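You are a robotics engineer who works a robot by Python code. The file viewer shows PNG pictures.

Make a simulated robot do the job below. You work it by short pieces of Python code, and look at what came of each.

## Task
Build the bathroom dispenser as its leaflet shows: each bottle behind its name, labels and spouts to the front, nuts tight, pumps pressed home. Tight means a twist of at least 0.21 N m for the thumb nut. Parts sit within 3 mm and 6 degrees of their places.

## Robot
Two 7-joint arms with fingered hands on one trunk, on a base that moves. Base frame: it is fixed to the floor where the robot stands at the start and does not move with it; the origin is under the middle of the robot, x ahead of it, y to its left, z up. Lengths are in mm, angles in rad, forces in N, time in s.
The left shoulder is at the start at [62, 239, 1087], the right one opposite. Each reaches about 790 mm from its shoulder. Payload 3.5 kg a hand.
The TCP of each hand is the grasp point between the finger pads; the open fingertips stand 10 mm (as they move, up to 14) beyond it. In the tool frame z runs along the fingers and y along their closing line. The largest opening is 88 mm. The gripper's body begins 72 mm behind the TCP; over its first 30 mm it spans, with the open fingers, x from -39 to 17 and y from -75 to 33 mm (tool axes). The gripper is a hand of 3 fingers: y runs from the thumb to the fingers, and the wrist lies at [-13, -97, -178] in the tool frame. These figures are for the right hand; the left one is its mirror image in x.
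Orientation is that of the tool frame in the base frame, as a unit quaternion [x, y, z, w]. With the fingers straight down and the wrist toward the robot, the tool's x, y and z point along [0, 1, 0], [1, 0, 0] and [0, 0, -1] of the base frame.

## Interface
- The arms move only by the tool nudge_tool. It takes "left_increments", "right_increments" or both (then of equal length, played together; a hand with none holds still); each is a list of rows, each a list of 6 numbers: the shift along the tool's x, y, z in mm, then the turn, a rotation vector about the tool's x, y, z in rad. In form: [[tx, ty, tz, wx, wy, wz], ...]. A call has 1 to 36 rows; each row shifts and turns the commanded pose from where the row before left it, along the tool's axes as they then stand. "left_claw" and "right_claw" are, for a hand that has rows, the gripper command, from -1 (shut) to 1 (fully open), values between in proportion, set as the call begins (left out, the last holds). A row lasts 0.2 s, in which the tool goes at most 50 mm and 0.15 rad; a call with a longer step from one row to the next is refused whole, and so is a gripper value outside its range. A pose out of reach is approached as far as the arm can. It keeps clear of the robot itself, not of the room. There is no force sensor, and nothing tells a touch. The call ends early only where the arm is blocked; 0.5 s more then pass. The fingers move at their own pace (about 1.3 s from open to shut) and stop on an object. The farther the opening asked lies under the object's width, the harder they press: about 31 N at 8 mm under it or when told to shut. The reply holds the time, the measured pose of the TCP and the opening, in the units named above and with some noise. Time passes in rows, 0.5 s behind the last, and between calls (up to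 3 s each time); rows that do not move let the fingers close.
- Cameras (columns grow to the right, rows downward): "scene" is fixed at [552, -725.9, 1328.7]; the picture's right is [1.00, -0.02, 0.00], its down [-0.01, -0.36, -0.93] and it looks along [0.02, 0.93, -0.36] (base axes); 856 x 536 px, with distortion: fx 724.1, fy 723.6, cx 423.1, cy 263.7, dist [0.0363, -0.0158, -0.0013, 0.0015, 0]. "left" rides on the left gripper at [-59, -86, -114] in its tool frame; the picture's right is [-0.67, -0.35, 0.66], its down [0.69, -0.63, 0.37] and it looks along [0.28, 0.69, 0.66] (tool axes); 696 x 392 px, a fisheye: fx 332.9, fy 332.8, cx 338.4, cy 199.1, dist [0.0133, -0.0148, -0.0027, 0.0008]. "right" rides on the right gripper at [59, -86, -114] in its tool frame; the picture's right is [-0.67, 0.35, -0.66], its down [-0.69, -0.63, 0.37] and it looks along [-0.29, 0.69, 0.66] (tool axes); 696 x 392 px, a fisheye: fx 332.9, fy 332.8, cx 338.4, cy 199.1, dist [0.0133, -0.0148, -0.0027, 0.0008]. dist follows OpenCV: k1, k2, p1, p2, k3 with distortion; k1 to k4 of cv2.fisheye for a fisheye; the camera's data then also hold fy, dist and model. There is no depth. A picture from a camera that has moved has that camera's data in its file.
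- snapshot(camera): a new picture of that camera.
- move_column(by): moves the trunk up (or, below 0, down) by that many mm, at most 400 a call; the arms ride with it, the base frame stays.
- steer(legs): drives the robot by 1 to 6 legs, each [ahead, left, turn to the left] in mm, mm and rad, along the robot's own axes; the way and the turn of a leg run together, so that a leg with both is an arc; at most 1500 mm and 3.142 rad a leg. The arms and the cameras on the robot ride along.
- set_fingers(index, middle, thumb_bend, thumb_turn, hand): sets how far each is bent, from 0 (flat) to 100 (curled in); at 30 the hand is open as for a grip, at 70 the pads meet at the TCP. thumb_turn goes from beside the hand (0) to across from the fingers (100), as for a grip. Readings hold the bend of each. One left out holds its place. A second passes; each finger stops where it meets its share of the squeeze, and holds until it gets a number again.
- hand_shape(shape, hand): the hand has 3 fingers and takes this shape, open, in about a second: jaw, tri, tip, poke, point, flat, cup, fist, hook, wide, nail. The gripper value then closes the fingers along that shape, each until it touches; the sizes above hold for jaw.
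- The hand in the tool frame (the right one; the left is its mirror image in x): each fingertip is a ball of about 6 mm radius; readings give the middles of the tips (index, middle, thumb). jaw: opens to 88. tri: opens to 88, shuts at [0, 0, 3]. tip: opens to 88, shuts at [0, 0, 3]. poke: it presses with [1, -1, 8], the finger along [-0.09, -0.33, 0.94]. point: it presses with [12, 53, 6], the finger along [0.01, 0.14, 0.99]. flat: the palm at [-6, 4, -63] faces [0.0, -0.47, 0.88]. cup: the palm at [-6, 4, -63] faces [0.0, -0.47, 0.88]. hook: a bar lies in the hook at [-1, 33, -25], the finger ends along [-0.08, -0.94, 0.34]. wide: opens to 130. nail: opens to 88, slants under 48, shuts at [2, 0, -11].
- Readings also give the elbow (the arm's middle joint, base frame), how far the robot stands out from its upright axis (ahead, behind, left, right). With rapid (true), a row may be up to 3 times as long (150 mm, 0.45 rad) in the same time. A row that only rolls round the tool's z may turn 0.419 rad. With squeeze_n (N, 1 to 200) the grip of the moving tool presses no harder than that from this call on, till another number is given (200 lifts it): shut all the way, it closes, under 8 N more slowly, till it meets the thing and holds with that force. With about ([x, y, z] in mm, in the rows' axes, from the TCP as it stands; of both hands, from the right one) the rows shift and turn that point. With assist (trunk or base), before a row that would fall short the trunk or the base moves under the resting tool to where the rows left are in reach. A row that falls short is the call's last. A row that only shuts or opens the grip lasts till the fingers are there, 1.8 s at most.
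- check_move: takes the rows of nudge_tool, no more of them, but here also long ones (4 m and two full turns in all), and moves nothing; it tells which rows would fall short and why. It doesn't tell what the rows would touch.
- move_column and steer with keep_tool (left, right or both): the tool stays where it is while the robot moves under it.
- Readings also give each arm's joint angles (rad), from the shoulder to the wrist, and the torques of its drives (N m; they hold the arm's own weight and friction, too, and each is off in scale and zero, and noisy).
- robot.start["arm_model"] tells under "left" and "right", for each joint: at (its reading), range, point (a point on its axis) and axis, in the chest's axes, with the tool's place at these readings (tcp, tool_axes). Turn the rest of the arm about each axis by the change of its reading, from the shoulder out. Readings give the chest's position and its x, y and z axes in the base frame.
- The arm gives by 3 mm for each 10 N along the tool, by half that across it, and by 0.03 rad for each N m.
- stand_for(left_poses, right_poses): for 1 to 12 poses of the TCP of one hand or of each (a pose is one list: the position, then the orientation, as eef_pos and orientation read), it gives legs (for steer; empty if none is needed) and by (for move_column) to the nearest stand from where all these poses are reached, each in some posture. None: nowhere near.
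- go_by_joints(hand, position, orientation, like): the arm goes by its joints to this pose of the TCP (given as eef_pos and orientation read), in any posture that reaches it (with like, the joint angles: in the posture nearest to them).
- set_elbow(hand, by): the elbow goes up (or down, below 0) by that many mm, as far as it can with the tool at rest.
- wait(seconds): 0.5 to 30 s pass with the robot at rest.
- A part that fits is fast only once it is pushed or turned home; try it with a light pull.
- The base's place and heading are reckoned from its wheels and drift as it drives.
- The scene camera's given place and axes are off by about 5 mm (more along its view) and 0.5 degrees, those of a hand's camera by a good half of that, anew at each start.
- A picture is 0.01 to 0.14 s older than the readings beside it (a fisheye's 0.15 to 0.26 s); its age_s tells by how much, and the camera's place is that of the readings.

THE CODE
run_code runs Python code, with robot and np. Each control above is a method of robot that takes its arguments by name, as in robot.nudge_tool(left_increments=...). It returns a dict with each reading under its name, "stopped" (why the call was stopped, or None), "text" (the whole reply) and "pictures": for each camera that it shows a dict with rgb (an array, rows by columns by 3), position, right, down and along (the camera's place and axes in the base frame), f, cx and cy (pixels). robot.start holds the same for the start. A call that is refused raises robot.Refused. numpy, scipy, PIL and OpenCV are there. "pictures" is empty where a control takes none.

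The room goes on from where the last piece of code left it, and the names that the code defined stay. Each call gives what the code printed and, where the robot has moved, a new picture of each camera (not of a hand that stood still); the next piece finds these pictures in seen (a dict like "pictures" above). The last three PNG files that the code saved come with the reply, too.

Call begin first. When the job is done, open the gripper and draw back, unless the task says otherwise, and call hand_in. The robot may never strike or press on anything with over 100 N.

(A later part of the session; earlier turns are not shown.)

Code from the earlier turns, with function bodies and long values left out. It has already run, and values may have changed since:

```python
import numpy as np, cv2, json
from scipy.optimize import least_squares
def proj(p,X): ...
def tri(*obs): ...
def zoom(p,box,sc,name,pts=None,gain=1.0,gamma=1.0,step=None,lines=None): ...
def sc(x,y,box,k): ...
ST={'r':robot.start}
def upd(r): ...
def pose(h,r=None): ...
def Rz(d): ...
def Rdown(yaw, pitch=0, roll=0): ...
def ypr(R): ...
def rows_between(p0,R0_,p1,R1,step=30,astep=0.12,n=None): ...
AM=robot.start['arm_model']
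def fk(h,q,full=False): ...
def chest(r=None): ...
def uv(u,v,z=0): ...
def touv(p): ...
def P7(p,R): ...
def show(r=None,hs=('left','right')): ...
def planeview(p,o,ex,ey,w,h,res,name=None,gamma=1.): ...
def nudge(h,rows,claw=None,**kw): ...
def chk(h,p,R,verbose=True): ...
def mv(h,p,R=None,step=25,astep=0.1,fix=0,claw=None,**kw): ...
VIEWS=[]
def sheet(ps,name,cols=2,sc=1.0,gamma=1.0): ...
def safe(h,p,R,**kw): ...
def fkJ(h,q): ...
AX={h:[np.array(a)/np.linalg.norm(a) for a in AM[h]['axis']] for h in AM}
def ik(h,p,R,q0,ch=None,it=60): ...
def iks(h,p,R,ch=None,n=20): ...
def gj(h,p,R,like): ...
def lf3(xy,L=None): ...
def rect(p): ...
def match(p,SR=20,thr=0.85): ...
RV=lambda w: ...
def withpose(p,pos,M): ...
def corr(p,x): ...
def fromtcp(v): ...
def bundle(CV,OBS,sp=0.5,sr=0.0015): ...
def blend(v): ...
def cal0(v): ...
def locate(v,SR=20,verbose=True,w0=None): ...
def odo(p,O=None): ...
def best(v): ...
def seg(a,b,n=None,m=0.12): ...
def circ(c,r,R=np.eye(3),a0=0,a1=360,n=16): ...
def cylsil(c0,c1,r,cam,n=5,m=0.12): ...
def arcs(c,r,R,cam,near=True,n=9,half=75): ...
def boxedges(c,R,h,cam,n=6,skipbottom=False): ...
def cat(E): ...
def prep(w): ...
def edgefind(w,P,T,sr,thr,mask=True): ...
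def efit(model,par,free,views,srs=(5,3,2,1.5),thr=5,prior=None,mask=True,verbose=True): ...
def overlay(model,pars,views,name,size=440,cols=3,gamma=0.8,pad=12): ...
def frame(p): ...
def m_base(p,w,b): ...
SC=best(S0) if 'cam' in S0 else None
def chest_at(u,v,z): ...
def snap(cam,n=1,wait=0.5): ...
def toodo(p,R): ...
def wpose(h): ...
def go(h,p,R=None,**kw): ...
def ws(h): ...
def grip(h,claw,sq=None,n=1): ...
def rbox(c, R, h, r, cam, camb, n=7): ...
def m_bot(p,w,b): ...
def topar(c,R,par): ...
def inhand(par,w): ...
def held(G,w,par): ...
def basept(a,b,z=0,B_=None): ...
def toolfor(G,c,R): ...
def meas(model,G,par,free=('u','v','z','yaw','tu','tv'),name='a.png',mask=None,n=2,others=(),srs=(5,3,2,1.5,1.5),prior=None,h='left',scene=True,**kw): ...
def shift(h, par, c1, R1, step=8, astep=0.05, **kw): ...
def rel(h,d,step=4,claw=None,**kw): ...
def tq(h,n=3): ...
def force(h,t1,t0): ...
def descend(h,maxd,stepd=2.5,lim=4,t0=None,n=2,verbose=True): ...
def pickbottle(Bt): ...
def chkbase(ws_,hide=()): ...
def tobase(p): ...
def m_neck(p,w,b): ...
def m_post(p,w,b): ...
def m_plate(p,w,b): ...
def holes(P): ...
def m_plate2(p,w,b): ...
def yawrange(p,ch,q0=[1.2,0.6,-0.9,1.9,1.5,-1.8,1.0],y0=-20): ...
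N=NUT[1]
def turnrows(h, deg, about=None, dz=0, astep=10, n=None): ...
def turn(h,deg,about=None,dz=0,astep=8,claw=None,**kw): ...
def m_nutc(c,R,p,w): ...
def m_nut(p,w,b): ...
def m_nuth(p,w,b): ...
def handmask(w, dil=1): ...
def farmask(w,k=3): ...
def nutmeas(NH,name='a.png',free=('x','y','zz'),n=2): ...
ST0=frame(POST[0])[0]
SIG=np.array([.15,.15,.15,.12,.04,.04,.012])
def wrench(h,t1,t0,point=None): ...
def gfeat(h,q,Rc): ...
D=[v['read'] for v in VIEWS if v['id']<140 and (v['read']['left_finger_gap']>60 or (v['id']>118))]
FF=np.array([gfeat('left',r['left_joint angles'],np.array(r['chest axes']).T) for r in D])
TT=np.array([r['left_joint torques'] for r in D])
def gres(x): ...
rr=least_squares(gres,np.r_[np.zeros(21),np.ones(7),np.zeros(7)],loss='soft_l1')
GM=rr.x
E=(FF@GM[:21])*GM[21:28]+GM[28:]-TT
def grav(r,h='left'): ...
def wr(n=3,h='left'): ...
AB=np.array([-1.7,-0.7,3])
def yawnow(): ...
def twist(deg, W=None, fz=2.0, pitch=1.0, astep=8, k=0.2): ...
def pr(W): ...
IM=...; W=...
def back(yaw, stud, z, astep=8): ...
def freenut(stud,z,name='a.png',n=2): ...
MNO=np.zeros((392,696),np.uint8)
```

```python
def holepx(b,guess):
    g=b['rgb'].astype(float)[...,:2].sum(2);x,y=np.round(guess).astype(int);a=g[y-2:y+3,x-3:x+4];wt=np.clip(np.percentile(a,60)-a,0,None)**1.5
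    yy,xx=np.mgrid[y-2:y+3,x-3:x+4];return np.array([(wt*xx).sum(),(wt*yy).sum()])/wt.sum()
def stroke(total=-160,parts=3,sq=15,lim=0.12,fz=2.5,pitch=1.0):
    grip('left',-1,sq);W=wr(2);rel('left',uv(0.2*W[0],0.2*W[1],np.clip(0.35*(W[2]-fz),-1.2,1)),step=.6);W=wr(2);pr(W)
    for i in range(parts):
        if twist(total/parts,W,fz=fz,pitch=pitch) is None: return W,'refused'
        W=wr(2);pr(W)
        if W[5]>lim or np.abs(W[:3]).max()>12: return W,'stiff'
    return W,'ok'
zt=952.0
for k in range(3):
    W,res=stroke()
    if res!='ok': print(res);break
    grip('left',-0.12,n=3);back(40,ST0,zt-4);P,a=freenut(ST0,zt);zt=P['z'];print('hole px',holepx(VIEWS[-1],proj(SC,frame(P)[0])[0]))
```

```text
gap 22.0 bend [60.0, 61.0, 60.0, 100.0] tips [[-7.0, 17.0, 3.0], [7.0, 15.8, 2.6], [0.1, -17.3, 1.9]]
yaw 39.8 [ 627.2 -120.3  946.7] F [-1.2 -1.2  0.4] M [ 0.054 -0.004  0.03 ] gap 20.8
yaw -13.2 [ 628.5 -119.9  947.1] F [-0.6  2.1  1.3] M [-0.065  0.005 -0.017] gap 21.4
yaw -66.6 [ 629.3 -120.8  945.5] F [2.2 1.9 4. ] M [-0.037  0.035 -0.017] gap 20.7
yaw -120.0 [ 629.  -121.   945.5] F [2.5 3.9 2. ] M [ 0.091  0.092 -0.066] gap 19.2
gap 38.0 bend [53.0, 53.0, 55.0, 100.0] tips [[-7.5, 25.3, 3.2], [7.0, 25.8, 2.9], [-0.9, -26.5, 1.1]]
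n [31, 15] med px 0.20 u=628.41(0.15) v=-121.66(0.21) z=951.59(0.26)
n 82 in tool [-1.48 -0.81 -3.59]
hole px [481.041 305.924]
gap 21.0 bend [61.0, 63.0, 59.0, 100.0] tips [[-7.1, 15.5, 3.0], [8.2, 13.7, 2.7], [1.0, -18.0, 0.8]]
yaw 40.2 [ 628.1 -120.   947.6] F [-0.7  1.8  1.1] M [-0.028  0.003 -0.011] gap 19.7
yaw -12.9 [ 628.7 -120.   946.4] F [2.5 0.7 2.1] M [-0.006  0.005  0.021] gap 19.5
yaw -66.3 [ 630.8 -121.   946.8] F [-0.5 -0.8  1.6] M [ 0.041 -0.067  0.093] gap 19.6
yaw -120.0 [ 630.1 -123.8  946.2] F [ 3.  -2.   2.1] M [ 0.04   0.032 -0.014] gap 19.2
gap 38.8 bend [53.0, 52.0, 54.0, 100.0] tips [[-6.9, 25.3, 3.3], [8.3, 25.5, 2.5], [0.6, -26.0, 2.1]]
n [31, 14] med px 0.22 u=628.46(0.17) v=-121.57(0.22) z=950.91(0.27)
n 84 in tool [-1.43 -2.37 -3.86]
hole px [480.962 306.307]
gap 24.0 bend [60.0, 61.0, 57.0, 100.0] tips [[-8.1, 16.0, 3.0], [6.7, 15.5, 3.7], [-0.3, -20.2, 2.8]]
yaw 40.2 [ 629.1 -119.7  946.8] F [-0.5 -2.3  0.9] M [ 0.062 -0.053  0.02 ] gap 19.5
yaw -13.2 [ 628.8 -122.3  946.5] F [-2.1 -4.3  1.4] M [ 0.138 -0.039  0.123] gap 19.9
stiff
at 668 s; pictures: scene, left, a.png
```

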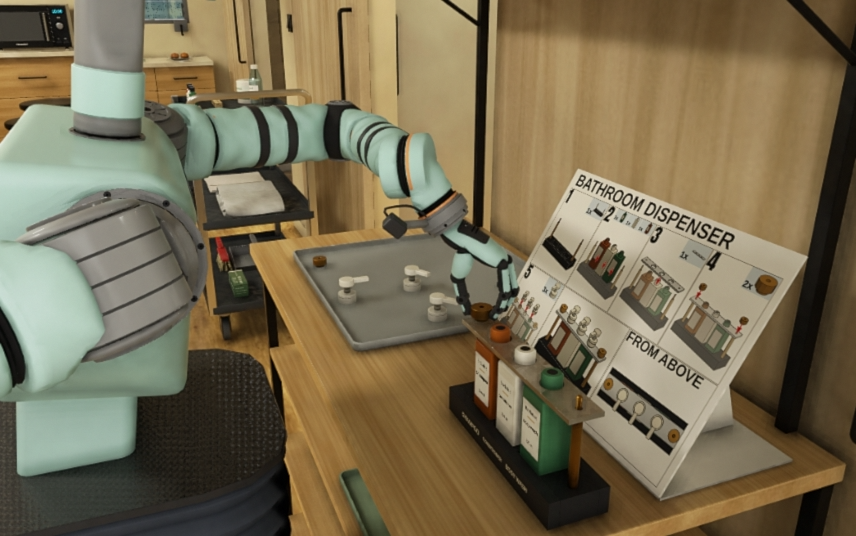

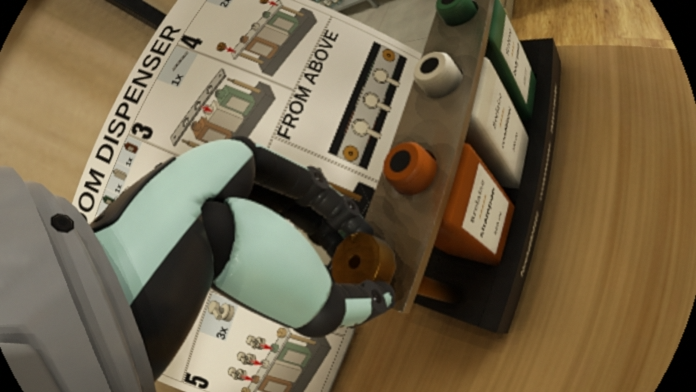

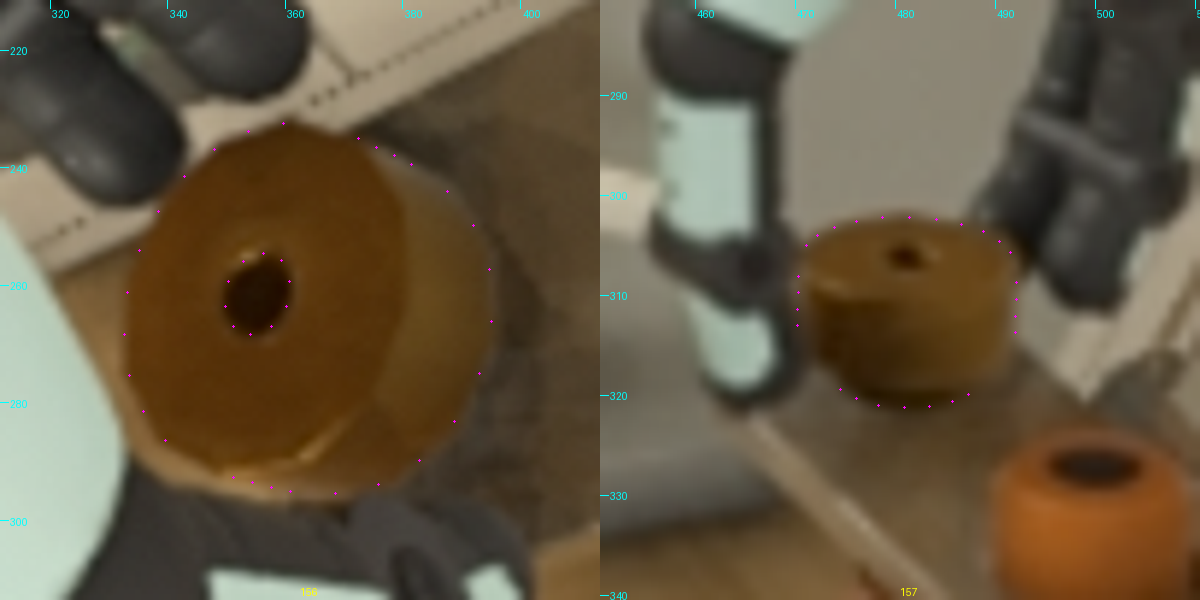

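```python
def wrench2(h,dt):
    p,R,J,_=fkJ(h,ST['r'][h+'_joint angles']);J=J.copy();J[:3]/=1000;W=1/np.hypot([.08,.08,.08,.05,.02,.02,.008],0.08*np.abs(dt))
    Rc=chest()[1];Pm=np.zeros((6,6));Pm[:3,:3]=np.eye(3)/40;Pm[3:,3:]=np.diag([1/.03,1/.03,1/1.])@Rc
    x=np.linalg.lstsq(np.vstack([J.T*W[:,None],Pm]),np.r_[-dt*W,np.zeros(6)],rcond=None)[0];return np.r_[touv(Rc@x[:3]),touv(Rc@x[3:])]
def wr(n=3,h='left'):
    A=[]
    for i in range(n):
        r=upd(robot.wait(seconds=0.5));A.append((r[h+'_joint torques']-grav(r))/GM[21:28])
    ST['dt']=np.mean(A,0);return wrench2(h,ST['dt'])
def pr(W): print('yaw %.1f'%yawnow(),touv(wpose('left')[0]).round(1),'F',W[:3].round(1),'M',W[3:].round(3),'t7 %.3f'%ST['dt'][6],'gap',ST['r']['left_finger_gap'])
W=wr();pr(W)
for i in range(2):
    twist(-53,W,fz=2);W=wr(2);pr(W)
    if W[5]>0.12: break
else:
    for k in range(3):
        grip('left',-0.12,n=3);back(40,ST0,zt-4.3);P,a=freenut(ST0,zt);zt=P['z'];print('hole px',holepx(VIEWS[-1],proj(SC,frame(P)[0])[0]))
        W,res=stroke(fz=1.5)
        if res!='ok': print(res);break
```

```text
yaw -13.2 [ 628.8 -122.3  946.5] F [-2.  -3.8  1.2] M [ 0.    -0.004  0.044] t7 -0.174 gap 19.9
yaw -66.2 [ 629.  -121.1  946.3] F [-3.8  1.6  2. ] M [ 0.01  -0.003  0.034] t7 -0.134 gap 19.5
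yaw -119.1 [ 628.7 -122.   945.7] F [-3.3  5.   2.6] M [ 0.002 -0.007  0.032] t7 -0.210 gap 19.7
gap 38.7 bend [52.0, 53.0, 52.0, 100.0] tips [[-7.9, 25.0, 2.9], [7.8, 24.7, 3.2], [0.2, -25.8, 1.6]]
n [30, 15] med px 0.18 u=628.46(0.13) v=-121.48(0.18) z=950.51(0.22)
n 84 in tool [-1.71 -1.19 -2.97]
hole px [480.819 306.648]
gap 19.3 bend [61.0, 63.0, 60.0, 100.0] tips [[-7.9, 14.9, 3.7], [9.0, 14.1, 3.6], [-0.4, -17.2, 1.8]]
yaw 40.1 [ 628.7 -119.7  946.2] F [1.2 0.4 0.7] M [ 0.021 -0.023  0.011] t7 -0.023 gap 16.8
yaw -13.2 [ 629.6 -120.   945.9] F [ 0.7 -1.9  3.1] M [0.    0.007 0.02 ] t7 -0.094 gap 16.4
yaw -66.8 [ 631.3 -121.4  946.4] F [ 0.7 -1.8  0.3] M [ 0.001  0.028 -0.021] t7 -0.003 gap 17.6
yaw -120.0 [ 630.2 -122.4  946.5] F [ 0.9 -2.6  0.9] M [-0.017 -0.025  0.008] t7 0.072 gap 17.8
gap 38.7 bend [52.0, 53.0, 51.0, 100.0] tips [[-8.3, 24.6, 3.8], [7.2, 25.2, 3.4], [-0.2, -25.8, 2.4]]
n [34, 14] med px 0.24 u=628.83(0.16) v=-121.62(0.18) z=950.12(0.24)
n 81 in tool [-2.03 -0.34 -5.11]
hole px [480.881 307.043]
gap 21.1 bend [60.0, 62.0, 60.0, 100.0] tips [[-7.7, 16.2, 2.6], [9.1, 14.8, 3.4], [-0.4, -18.2, 1.7]]
yaw 40.2 [ 628.3 -119.3  944.3] F [0.4 1.2 1.2] M [-0.02  -0.017 -0.019] t7 0.012 gap 21.1
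yaw -13.2 [ 628.6 -119.7  944.2] F [-2.9 -0.2 -1.3] M [-0.003 -0.014  0.05 ] t7 -0.059 gap 20.5
yaw -66.8 [ 629.3 -120.4  943.4] F [-0.6  1.8  1.3] M [0.006 0.001 0.01 ] t7 -0.013 gap 20.7
yaw -119.7 [ 628.6 -122.4  943.8] F [0.9 2.6 1.6] M [0.002 0.018 0.014] t7 -0.049 gap 20.7
gap 39.0 bend [53.0, 53.0, 52.0, 100.0] tips [[-7.8, 24.7, 2.9], [7.1, 24.5, 3.3], [-0.5, -26.4, 1.8]]
n [33, 16] med px 0.29 u=628.74(0.14) v=-121.58(0.22) z=949.62(0.25)
n 82 in tool [-2.26 -0.62 -4.63]
hole px [480.921 307.402]
gap 19.3 bend [62.0, 64.0, 60.0, 100.0] tips [[-6.8, 14.3, 2.5], [8.4, 12.6, 2.8], [1.0, -16.4, 2.6]]
yaw 40.0 [ 628.  -119.4  944. ] F [ 1.4 -1.8  1.2] M [0.015 0.005 0.003] t7 -0.073 gap 18.9
yaw -13.5 [ 629.7 -118.9  943.2] F [2.2 1.4 1.8] M [-0.01   0.006  0.028] t7 0.017 gap 18.7
yaw -66.7 [ 630.5 -121.   943. ] F [4.5 0.1 1. ] M [-0.007  0.008  0.01 ] t7 0.113 gap 19.1
yaw -120.3 [ 629.8 -123.   943.5] F [ 4.1 -2.5  0.9] M [-0.009  0.009  0.006] t7 0.143 gap 19.0
at 740 s; pictures: scene, left, a.png
```

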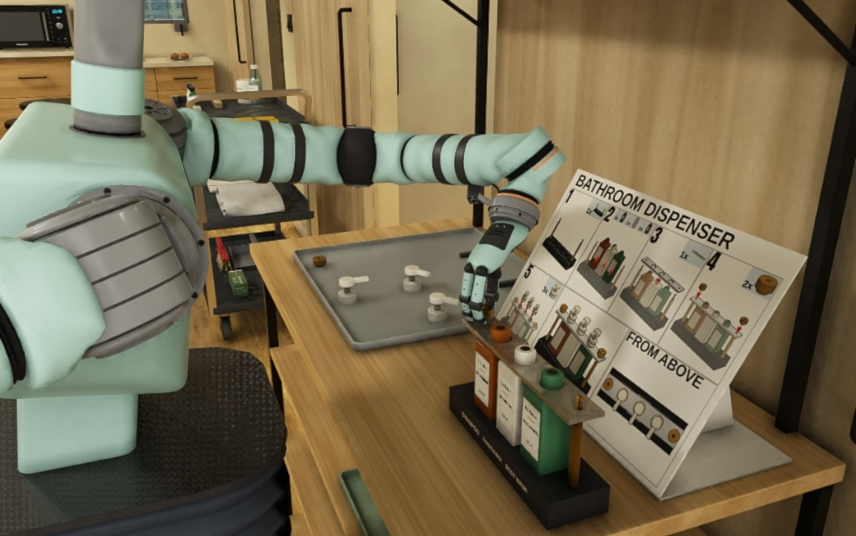

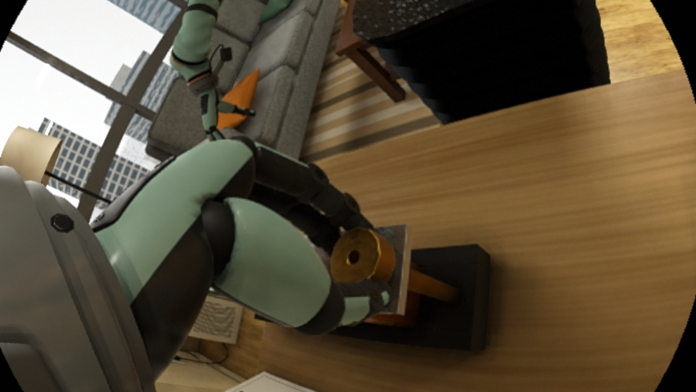

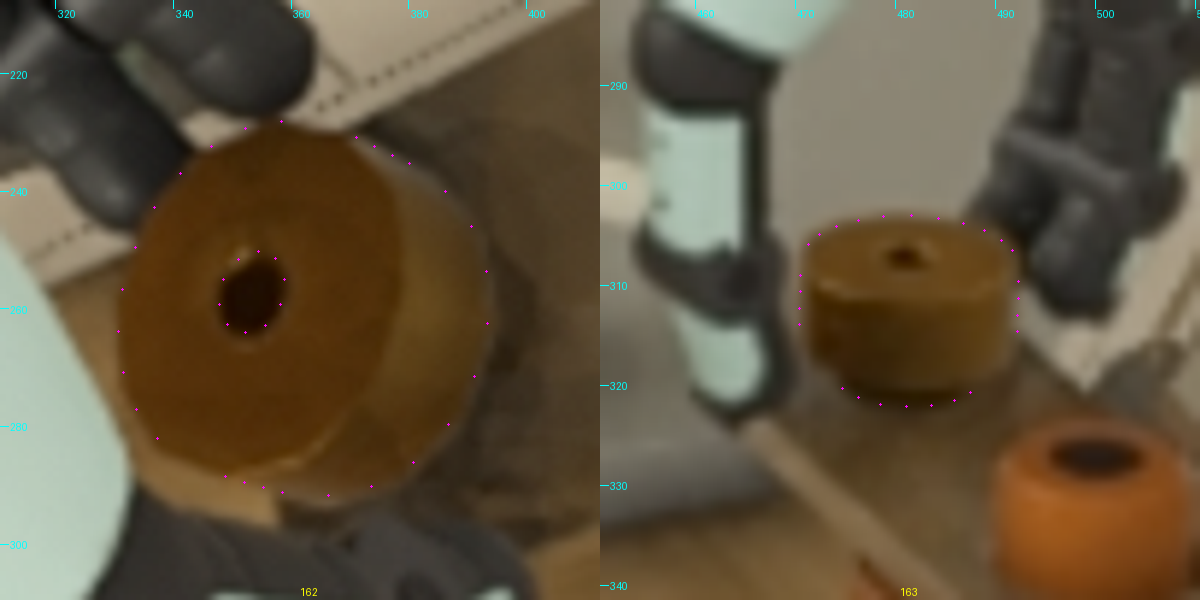

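```python
zt=949.2
for k in range(6):
    grip('left',-0.12,n=3);back(40,ST0,zt-4.2);P,a=freenut(ST0,zt);zt=P['z'];print('hole px',holepx(VIEWS[-1],proj(SC,frame(P)[0])[0]))
    W,res=stroke(parts=4,fz=0.7,lim=0.09)
    if res!='ok': print(res);break
    zt-=0.44
```

```text
gap 39.5 bend [53.0, 52.0, 52.0, 100.0] tips [[-7.0, 24.8, 3.1], [7.0, 25.1, 2.7], [0.0, -26.1, 2.4]]
n [31, 17] med px 0.22 u=628.55(0.15) v=-121.47(0.18) z=949.18(0.23)
n 82 in tool [-1.54 -1.21 -4.31]
hole px [480.942 307.704]
gap 20.2 bend [61.0, 63.0, 60.0, 100.0] tips [[-7.6, 15.9, 2.7], [6.7, 13.7, 2.6], [0.2, -17.6, 2.8]]
yaw 39.8 [ 628.9 -118.7  943.8] F [-1.7 -0.1  0.8] M [ 0.009 -0.022  0.001] t7 0.022 gap 20.2
yaw 0.2 [ 629.3 -119.2  944. ] F [ 0.9  0.5 -1.4] M [-0.013  0.035 -0.037] t7 0.042 gap 20.0
yaw -39.8 [ 629.6 -120.   944.8] F [1.9 0.7 1.8] M [-0.009  0.015 -0.007] t7 0.038 gap 19.2
yaw -80.4 [ 630.5 -121.9  944. ] F [4.4 0.5 2.1] M [-0.02   0.008 -0.001] t7 0.123 gap 19.6
yaw -120.4 [ 629.3 -123.2  944.2] F [ 0.9 -3.1 -0.5] M [-0.023  0.007  0.031] t7 0.063 gap 19.4
gap 38.0 bend [52.0, 52.0, 53.0, 100.0] tips [[-6.8, 24.2, 2.6], [7.0, 25.0, 3.5], [1.2, -26.5, 2.3]]
n [31, 15] med px 0.28 u=628.50(0.14) v=-121.51(0.19) z=948.75(0.23)
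n 82 in tool [-0.63 -0.52 -3.86]
hole px [481.022 307.991]
gap 19.6 bend [62.0, 62.0, 60.0, 100.0] tips [[-7.3, 14.9, 3.4], [7.6, 14.9, 2.9], [0.0, -17.7, 2.2]]
yaw 39.9 [ 628.  -121.   946.3] F [-0.5  0.9 -1.5] M [-0.003  0.011 -0.009] t7 0.052 gap 19.5
yaw -0.0 [ 628.1 -121.3  946. ] F [-1.9 -0.7 -1.2] M [-0.037  0.007 -0.036] t7 -0.008 gap 19.3
yaw -40.0 [ 628.9 -122.5  943.9] F [-4.5  2.6  1.2] M [ 0.004 -0.001  0.048] t7 -0.078 gap 19.3
yaw -80.0 [ 628.4 -121.1  944.6] F [-4.1  4.7  1.8] M [-0.005  0.002  0.05 ] t7 -0.159 gap 18.9
yaw -119.8 [ 628.1 -120.7  944.8] F [-0.6  5.9 -0.4] M [-0.006  0.015  0.062] t7 -0.159 gap 18.6
gap 39.1 bend [53.0, 53.0, 52.0, 100.0] tips [[-6.5, 25.2, 3.1], [6.8, 24.8, 3.1], [-0.1, -25.8, 1.0]]
n [30, 14] med px 0.24 u=628.48(0.17) v=-121.67(0.21) z=948.38(0.26)
n 81 in tool [-1.62 -2.31 -4.85]
hole px [480.74  308.313]
gap 21.6 bend [60.0, 63.0, 57.0, 100.0] tips [[-8.0, 17.1, 3.7], [7.9, 12.7, 4.5], [-0.8, -20.6, 1.2]]
yaw 40.3 [ 629.1 -118.5  943.5] F [ 0.4  1.3 -0. ] M [-0.001 -0.017  0.033] t7 -0.008 gap 19.4
yaw 0.3 [ 631.2 -119.3  944. ] F [ 0.5  2.6 -0.8] M [-0.021 -0.009  0.052] t7 0.037 gap 17.6
yaw -39.4 [ 632.  -120.3  942.2] F [2.7 0.  1.3] M [-0.035  0.024  0.125] t7 -0.073 gap 18.4
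stiff
at 805 s; pictures: scene, left, a.png
```

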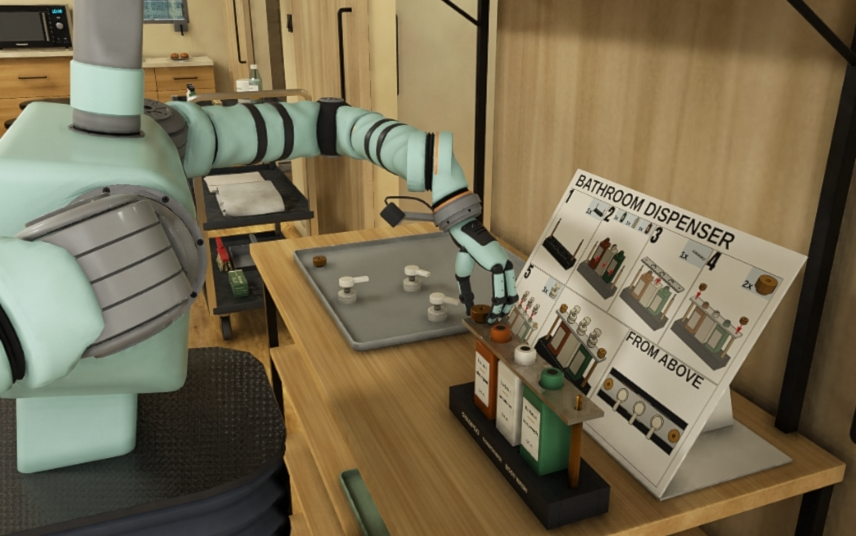

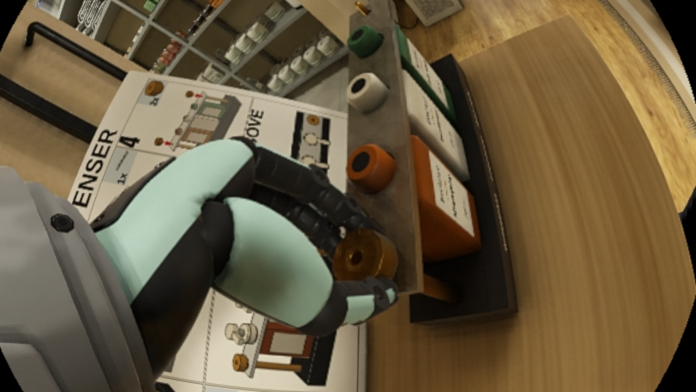

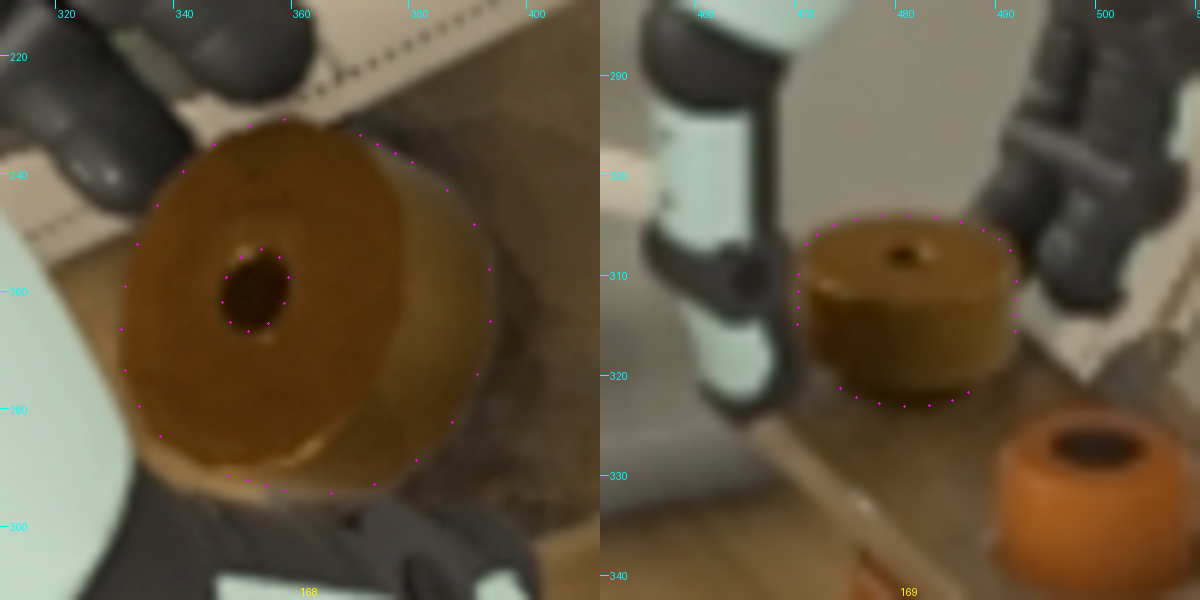

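```python
W=wr(4);pr(W);IM=[zoom(snap('left',1),(320,215,410,305),4,None,gamma=.6)]
for i in range(5):
    twist(-12,W,fz=0.5,astep=3);W=wr(4);pr(W);print(ST['r']['left_fingertips']);IM.append(zoom(snap('left',1),(320,215,410,305),4,None,gamma=.6))
    if W[5]>0.3 or np.abs(W[:3]).max()>10: break
sheet(IM,'a.png',cols=3)
```

```text
yaw -39.4 [ 631.8 -120.3  942.1] F [ 2.1 -0.2  1.7] M [-0.021  0.019  0.156] t7 -0.114 gap 18.4
yaw -51.6 [ 630.5 -120.7  943.1] F [-0.5  0.5  1.4] M [-0.     0.001  0.21 ] t7 -0.184 gap 18.0
[[-7.9, 16.4, 3.9], [7.5, 12.8, 3.0], [-0.3, -17.4, 2.3]]
yaw -63.5 [ 631.3 -121.9  943.7] F [-0.6 -1.6 -1.1] M [-0.007 -0.001  0.252] t7 -0.229 gap 18.7
[[-7.1, 16.4, 3.0], [7.5, 12.8, 3.0], [-1.1, -17.6, 1.8]]
yaw -75.9 [ 632.7 -121.9  943. ] F [ 8.2 -4.6  0.1] M [-0.015  0.     0.035] t7 0.194 gap 17.1
[[-6.9, 15.8, 3.0], [6.3, 10.7, 3.4], [3.9, -14.1, 1.3]]
yaw -87.7 [ 634.6 -124.7  943.2] F [ 9.6 -3.9  2.4] M [-0.004  0.002 -0.009] t7 0.289 gap 17.4
[[-7.3, 15.3, 3.6], [7.8, 5.5, -0.7], [-0.6, -15.4, 2.0]]
yaw -99.5 [ 635.6 -125.2  943.3] F [ 9.3 -5.7  1. ] M [-0.     0.003  0.06 ] t7 0.264 gap 17.1
[[-7.3, 15.3, 3.6], [7.8, 5.5, -0.7], [-0.9, -16.2, 1.9]]
at 826 s; pictures: scene, left, a.png
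```

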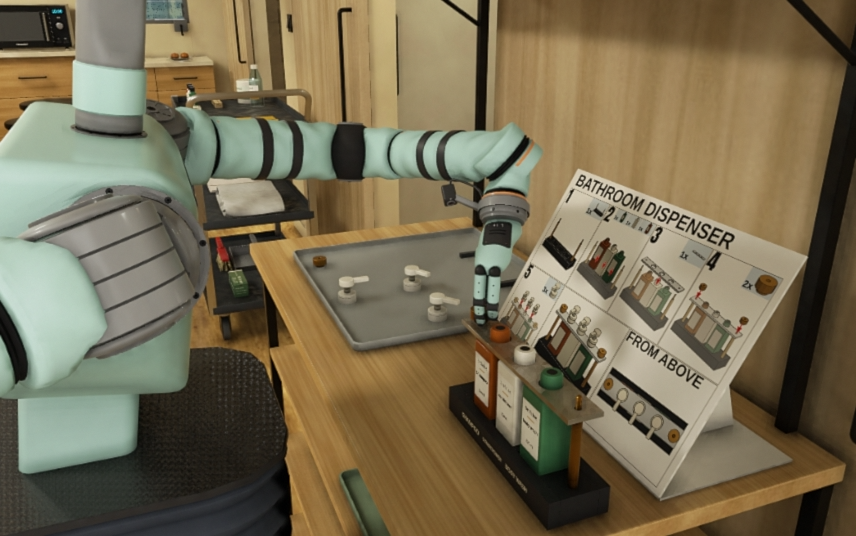

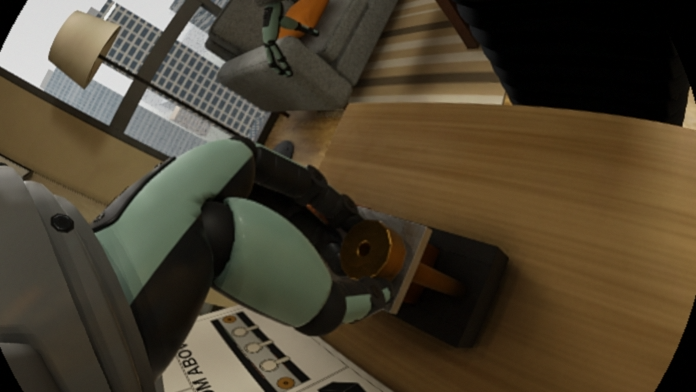

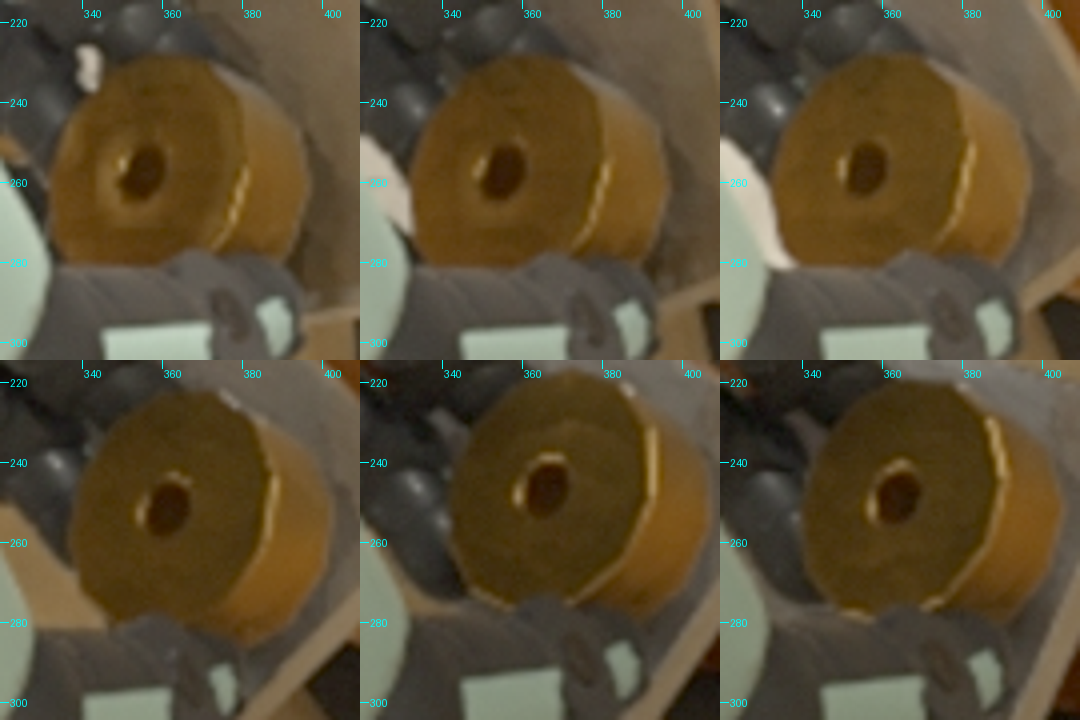

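```python
grip('left',-0.08,n=3);pr(wr())
p,R=wpose('left');p1=np.array([ST0[0],ST0[1],944.5])-R@[AB[0],AB[1],0];rel('left',p1-p,step=1.5);pr(wr())
back(30,ST0,944.5);P,a=freenut(ST0,948);pr(wr());print(ST['r']['left_fingertips'])
b=best(VIEWS[-1]);chkbase([a,b],(1,0,-1))
```

```text
gap 40.1 bend [51.0, 51.0, 50.0, 100.0] tips [[-6.9, 26.0, 4.3], [6.9, 25.9, 4.1], [-0.8, -27.8, 2.2]]
yaw -99.5 [ 631.8 -123.8  942.3] F [-0.1 -0.1  0.1] M [ 0.019 -0.004  0.002] t7 -0.009 gap 40.1
yaw -99.5 [ 629.7 -122.6  945.7] F [-0.1 -0.   0.1] M [-0.001 -0.009  0.007] t7 -0.003 gap 40.1
n [32, 21] med px 0.31 u=628.02(0.18) v=-121.66(0.16) z=948.35(0.22)
n 79 in tool [-1.34 -2.06 -3.51]
yaw 29.7 [ 629.2 -118.7  944.3] F [ 0.1 -0.1  0.1] M [ 0.002  0.003 -0.005] t7 0.001 gap 40.5
[[-6.9, 26.0, 4.3], [8.2, 26.0, 3.4], [-0.8, -27.8, 2.2]]
n [52, 122] med px 0.26 u=630.90(0.07) v=-231.02(0.08) yaw=21.46(0.03)
at 840 s; pictures: scene, left, a.png
```

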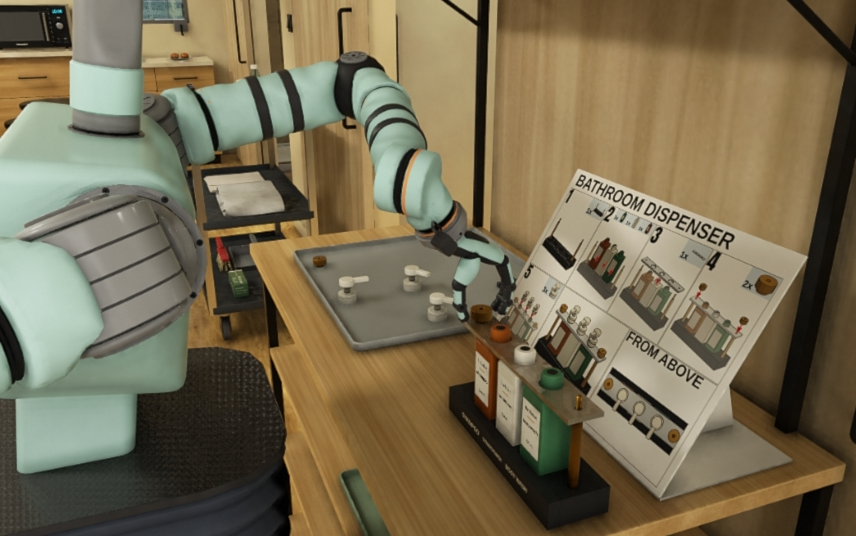

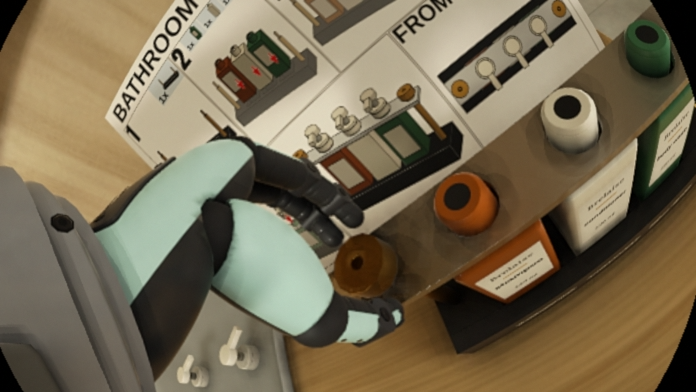

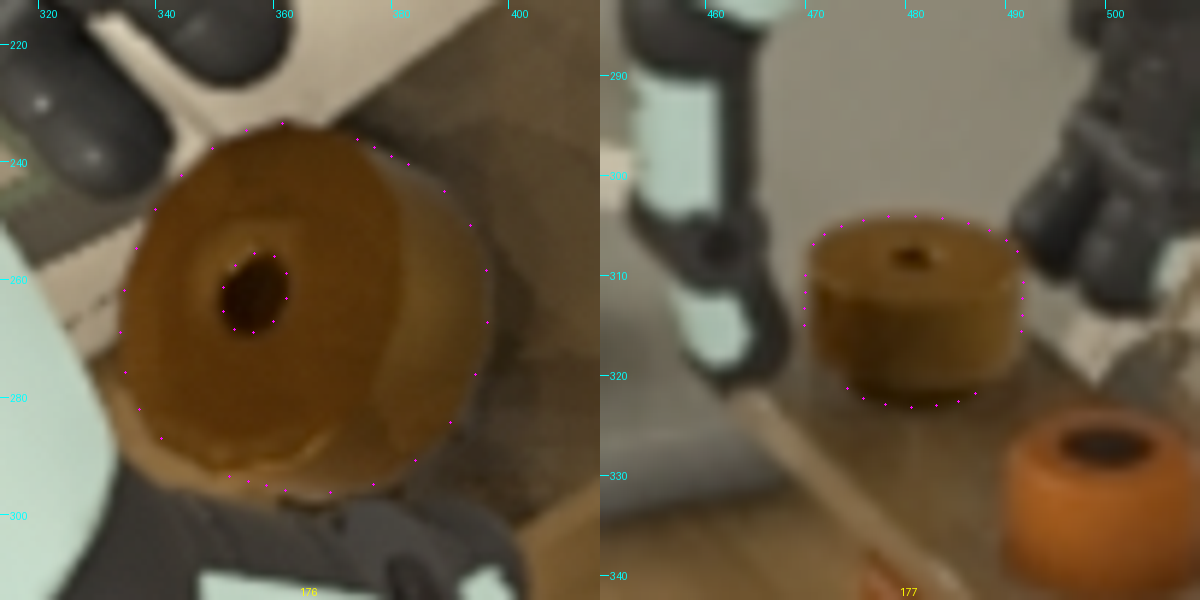

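```python
g=inhand(P,a)[0];nudge('left',[[(g[0]-AB[0])/2,(g[1]+0.3)/2,0,0,0,0]]*2)
grip('left',-1,28);W=wr(4);pr(W);print(ST['r']['left_fingertips']);IM=[zoom(snap('left',1),(320,215,410,305),4,None,gamma=.6)]
for i in range(8):
    twist(-4,W,fz=0,astep=2,k=0.15);W=wr(4);pr(W);IM.append(zoom(snap('left',1),(320,215,410,305),4,None,gamma=.6))
    if W[5]>0.31 or np.abs(W[:3]).max()>7: break
print(ST['r']['left_fingertips']);sheet(IM,'a.png',cols=4)
```

```text
gap 17.7 bend [60.0, 63.0, 62.0, 100.0] tips [[-7.8, 14.9, 4.9], [8.9, 14.7, 3.0], [0.7, -15.8, 3.0]]
yaw 30.2 [ 627.4 -118.3  944.9] F [-0.1  2.5 -1. ] M [-0.014  0.008  0.072] t7 0.015 gap 14.4
[[-8.8, 15.0, 3.9], [7.3, 13.0, 3.6], [0.7, -15.8, 3.0]]
yaw 25.9 [ 627.9 -120.6  946.4] F [ 1.  -0.6 -0.6] M [-0.021 -0.018 -0.051] t7 -0.000 gap 14.1
yaw 22.6 [ 627.7 -117.3  944.8] F [-0.8  4.3 -0.9] M [0.    0.001 0.183] t7 -0.003 gap 12.2
yaw 18.4 [ 628.3 -118.9  944.7] F [-0.7 -1.1  1.5] M [ 0.007 -0.036  0.157] t7 -0.166 gap 12.5
yaw 14.3 [ 628.4 -118.6  944.7] F [ 0.6  0.3 -1. ] M [-0.045 -0.003  0.144] t7 -0.131 gap 13.6
yaw 10.7 [ 628.8 -118.7  944.9] F [0.  2.3 0.1] M [-0.03  -0.016  0.261] t7 -0.159 gap 14.7
yaw 6.7 [ 629.  -118.7  944.9] F [-0.2  2.6 -1.6] M [-0.008 -0.008  0.333] t7 -0.179 gap 15.5
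[[-1.9, 16.1, 2.6], [9.1, 11.9, 3.1], [2.3, -15.4, 1.7]]
at 864 s; pictures: scene, left, a.png
```

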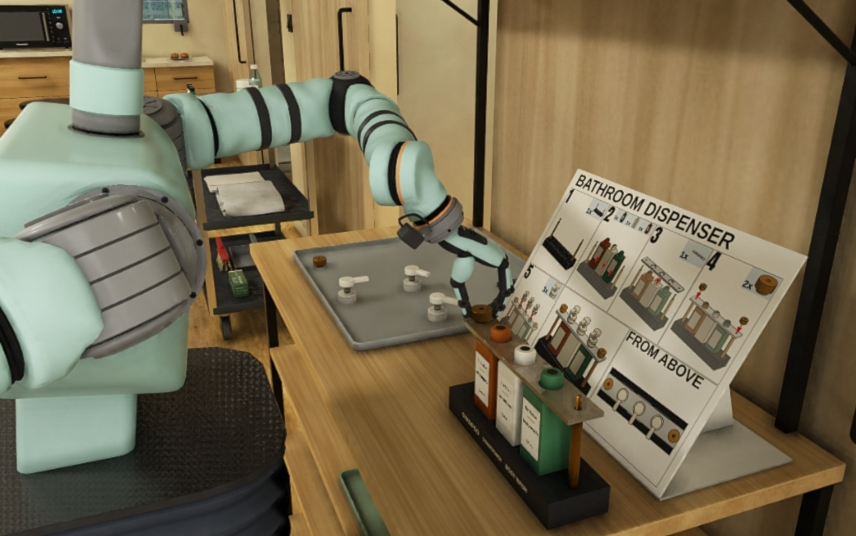

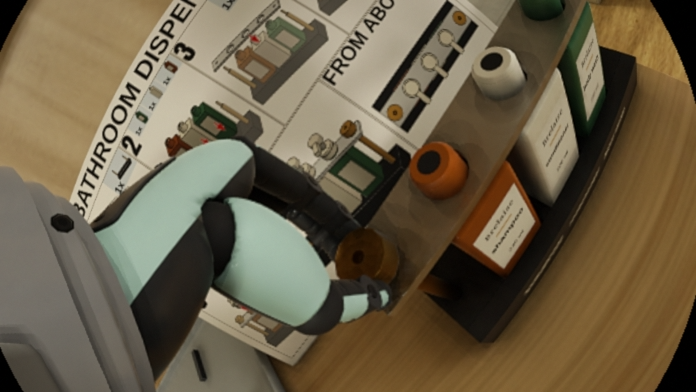

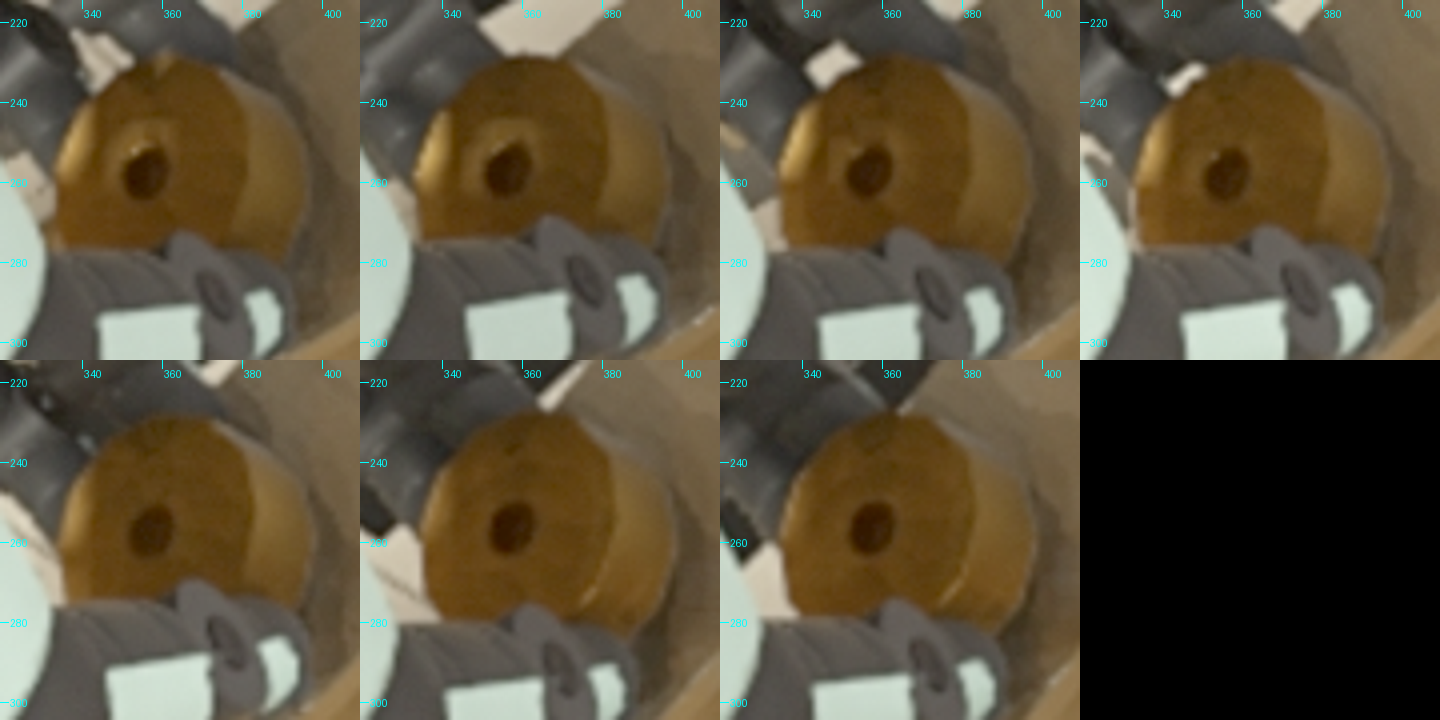

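```python
def fullw(n=12):
    W=wr(n);p,R,J,_=fkJ('left',ST['r']['left_joint angles']);J=J.copy();J[:3]/=1000;dt=ST['dt'];Wt=1/np.hypot(np.array([.15,.15,.15,.12,.04,.04,.01])/np.sqrt(n)+[.03,.03,.03,.02,.008,.008,.003],0.05*np.abs(dt))
    A=J.T*Wt[:,None];C=np.linalg.inv(A.T@A);x=C@A.T@(-dt*Wt);Rc=chest()[1];z=Rc[2]
    print('dt',dt,'free fit F',touv(Rc@x[:3]).round(2),'M',touv(Rc@x[3:]).round(3),'sd Mz %.3f'%np.sqrt(z@C[3:,3:]@z));pr(W);return W
W=fullw(16)
```

```text
dt [-1.786 -0.925 -1.604  2.554  1.514  0.3   -0.236] free fit F [ 7.85 -4.61  1.18] M [0.084 0.069 0.127] sd Mz 0.054
yaw 6.3 [ 632.  -120.3  945.3] F [ 7.7 -4.3  1.1] M [ 0.003 -0.     0.091] t7 -0.236 gap 0.1
at 872 s; pictures: scene, left
```

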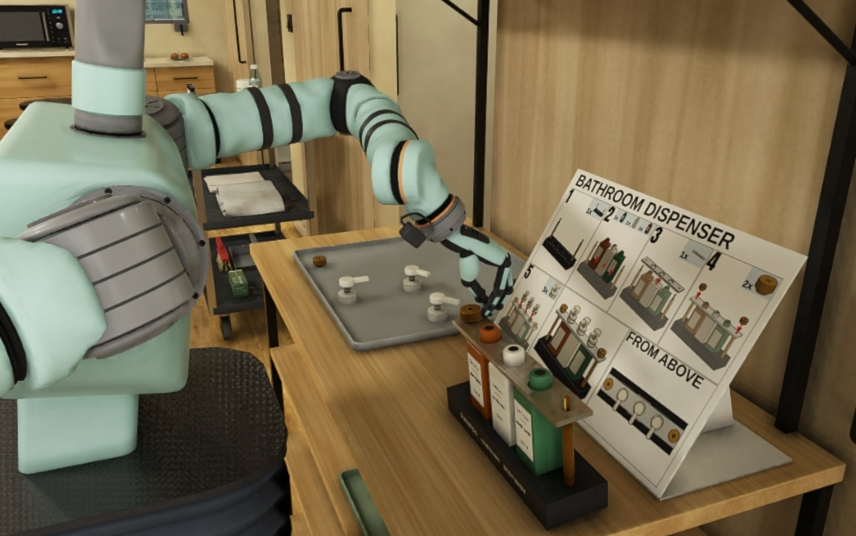

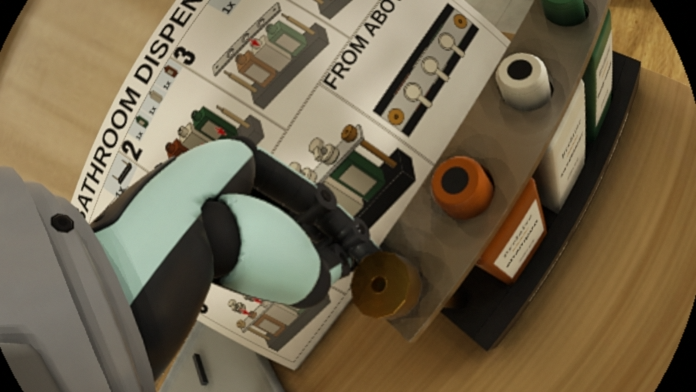

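```python
print(ST['r']['left_fingertips'],ST['r']['left_bend']);ws('left')
a=best(snap('left',1));b=best(snap('scene',1));print(a['n'],ST['r']['left_fingertips'])
X,e=tri((a,(379,284)),(b,(469,309)));print('nut top',touv(X),e,'in tool',a['tR'].T@(X-a['tcp']))
sheet([zoom(a,(260,180,450,360),3.8,None,gamma=.6),zoom(b,(430,240,540,350),6.3,None,gamma=.7),zoom(b,(430,300,630,536),3,None,gamma=.6)],'a.png')
```

```text
[[-5.9, -0.3, 1.4], [6.3, 9.1, 3.7], [5.6, 6.8, -3.2]] [72.0, 66.0, 79.0, 100.0]
left uvz [ 631.98 -120.26  945.3 ] ypr [6.32 0.09 0.08] gap 0.1 q [ 1.73  0.68 -1.4   2.04  1.45 -1.67  2.09] elbow [ 550.  206. 1166.]
89 [[-5.9, -0.3, 1.4], [6.3, 9.1, 3.7], [5.6, 6.8, -3.2]]
nut top [ 611.697 -121.691  950.486] [0.3, 0.3] in tool [ -5.955 -19.59   -4.238]
at 873 s; pictures: scene, a.png
```

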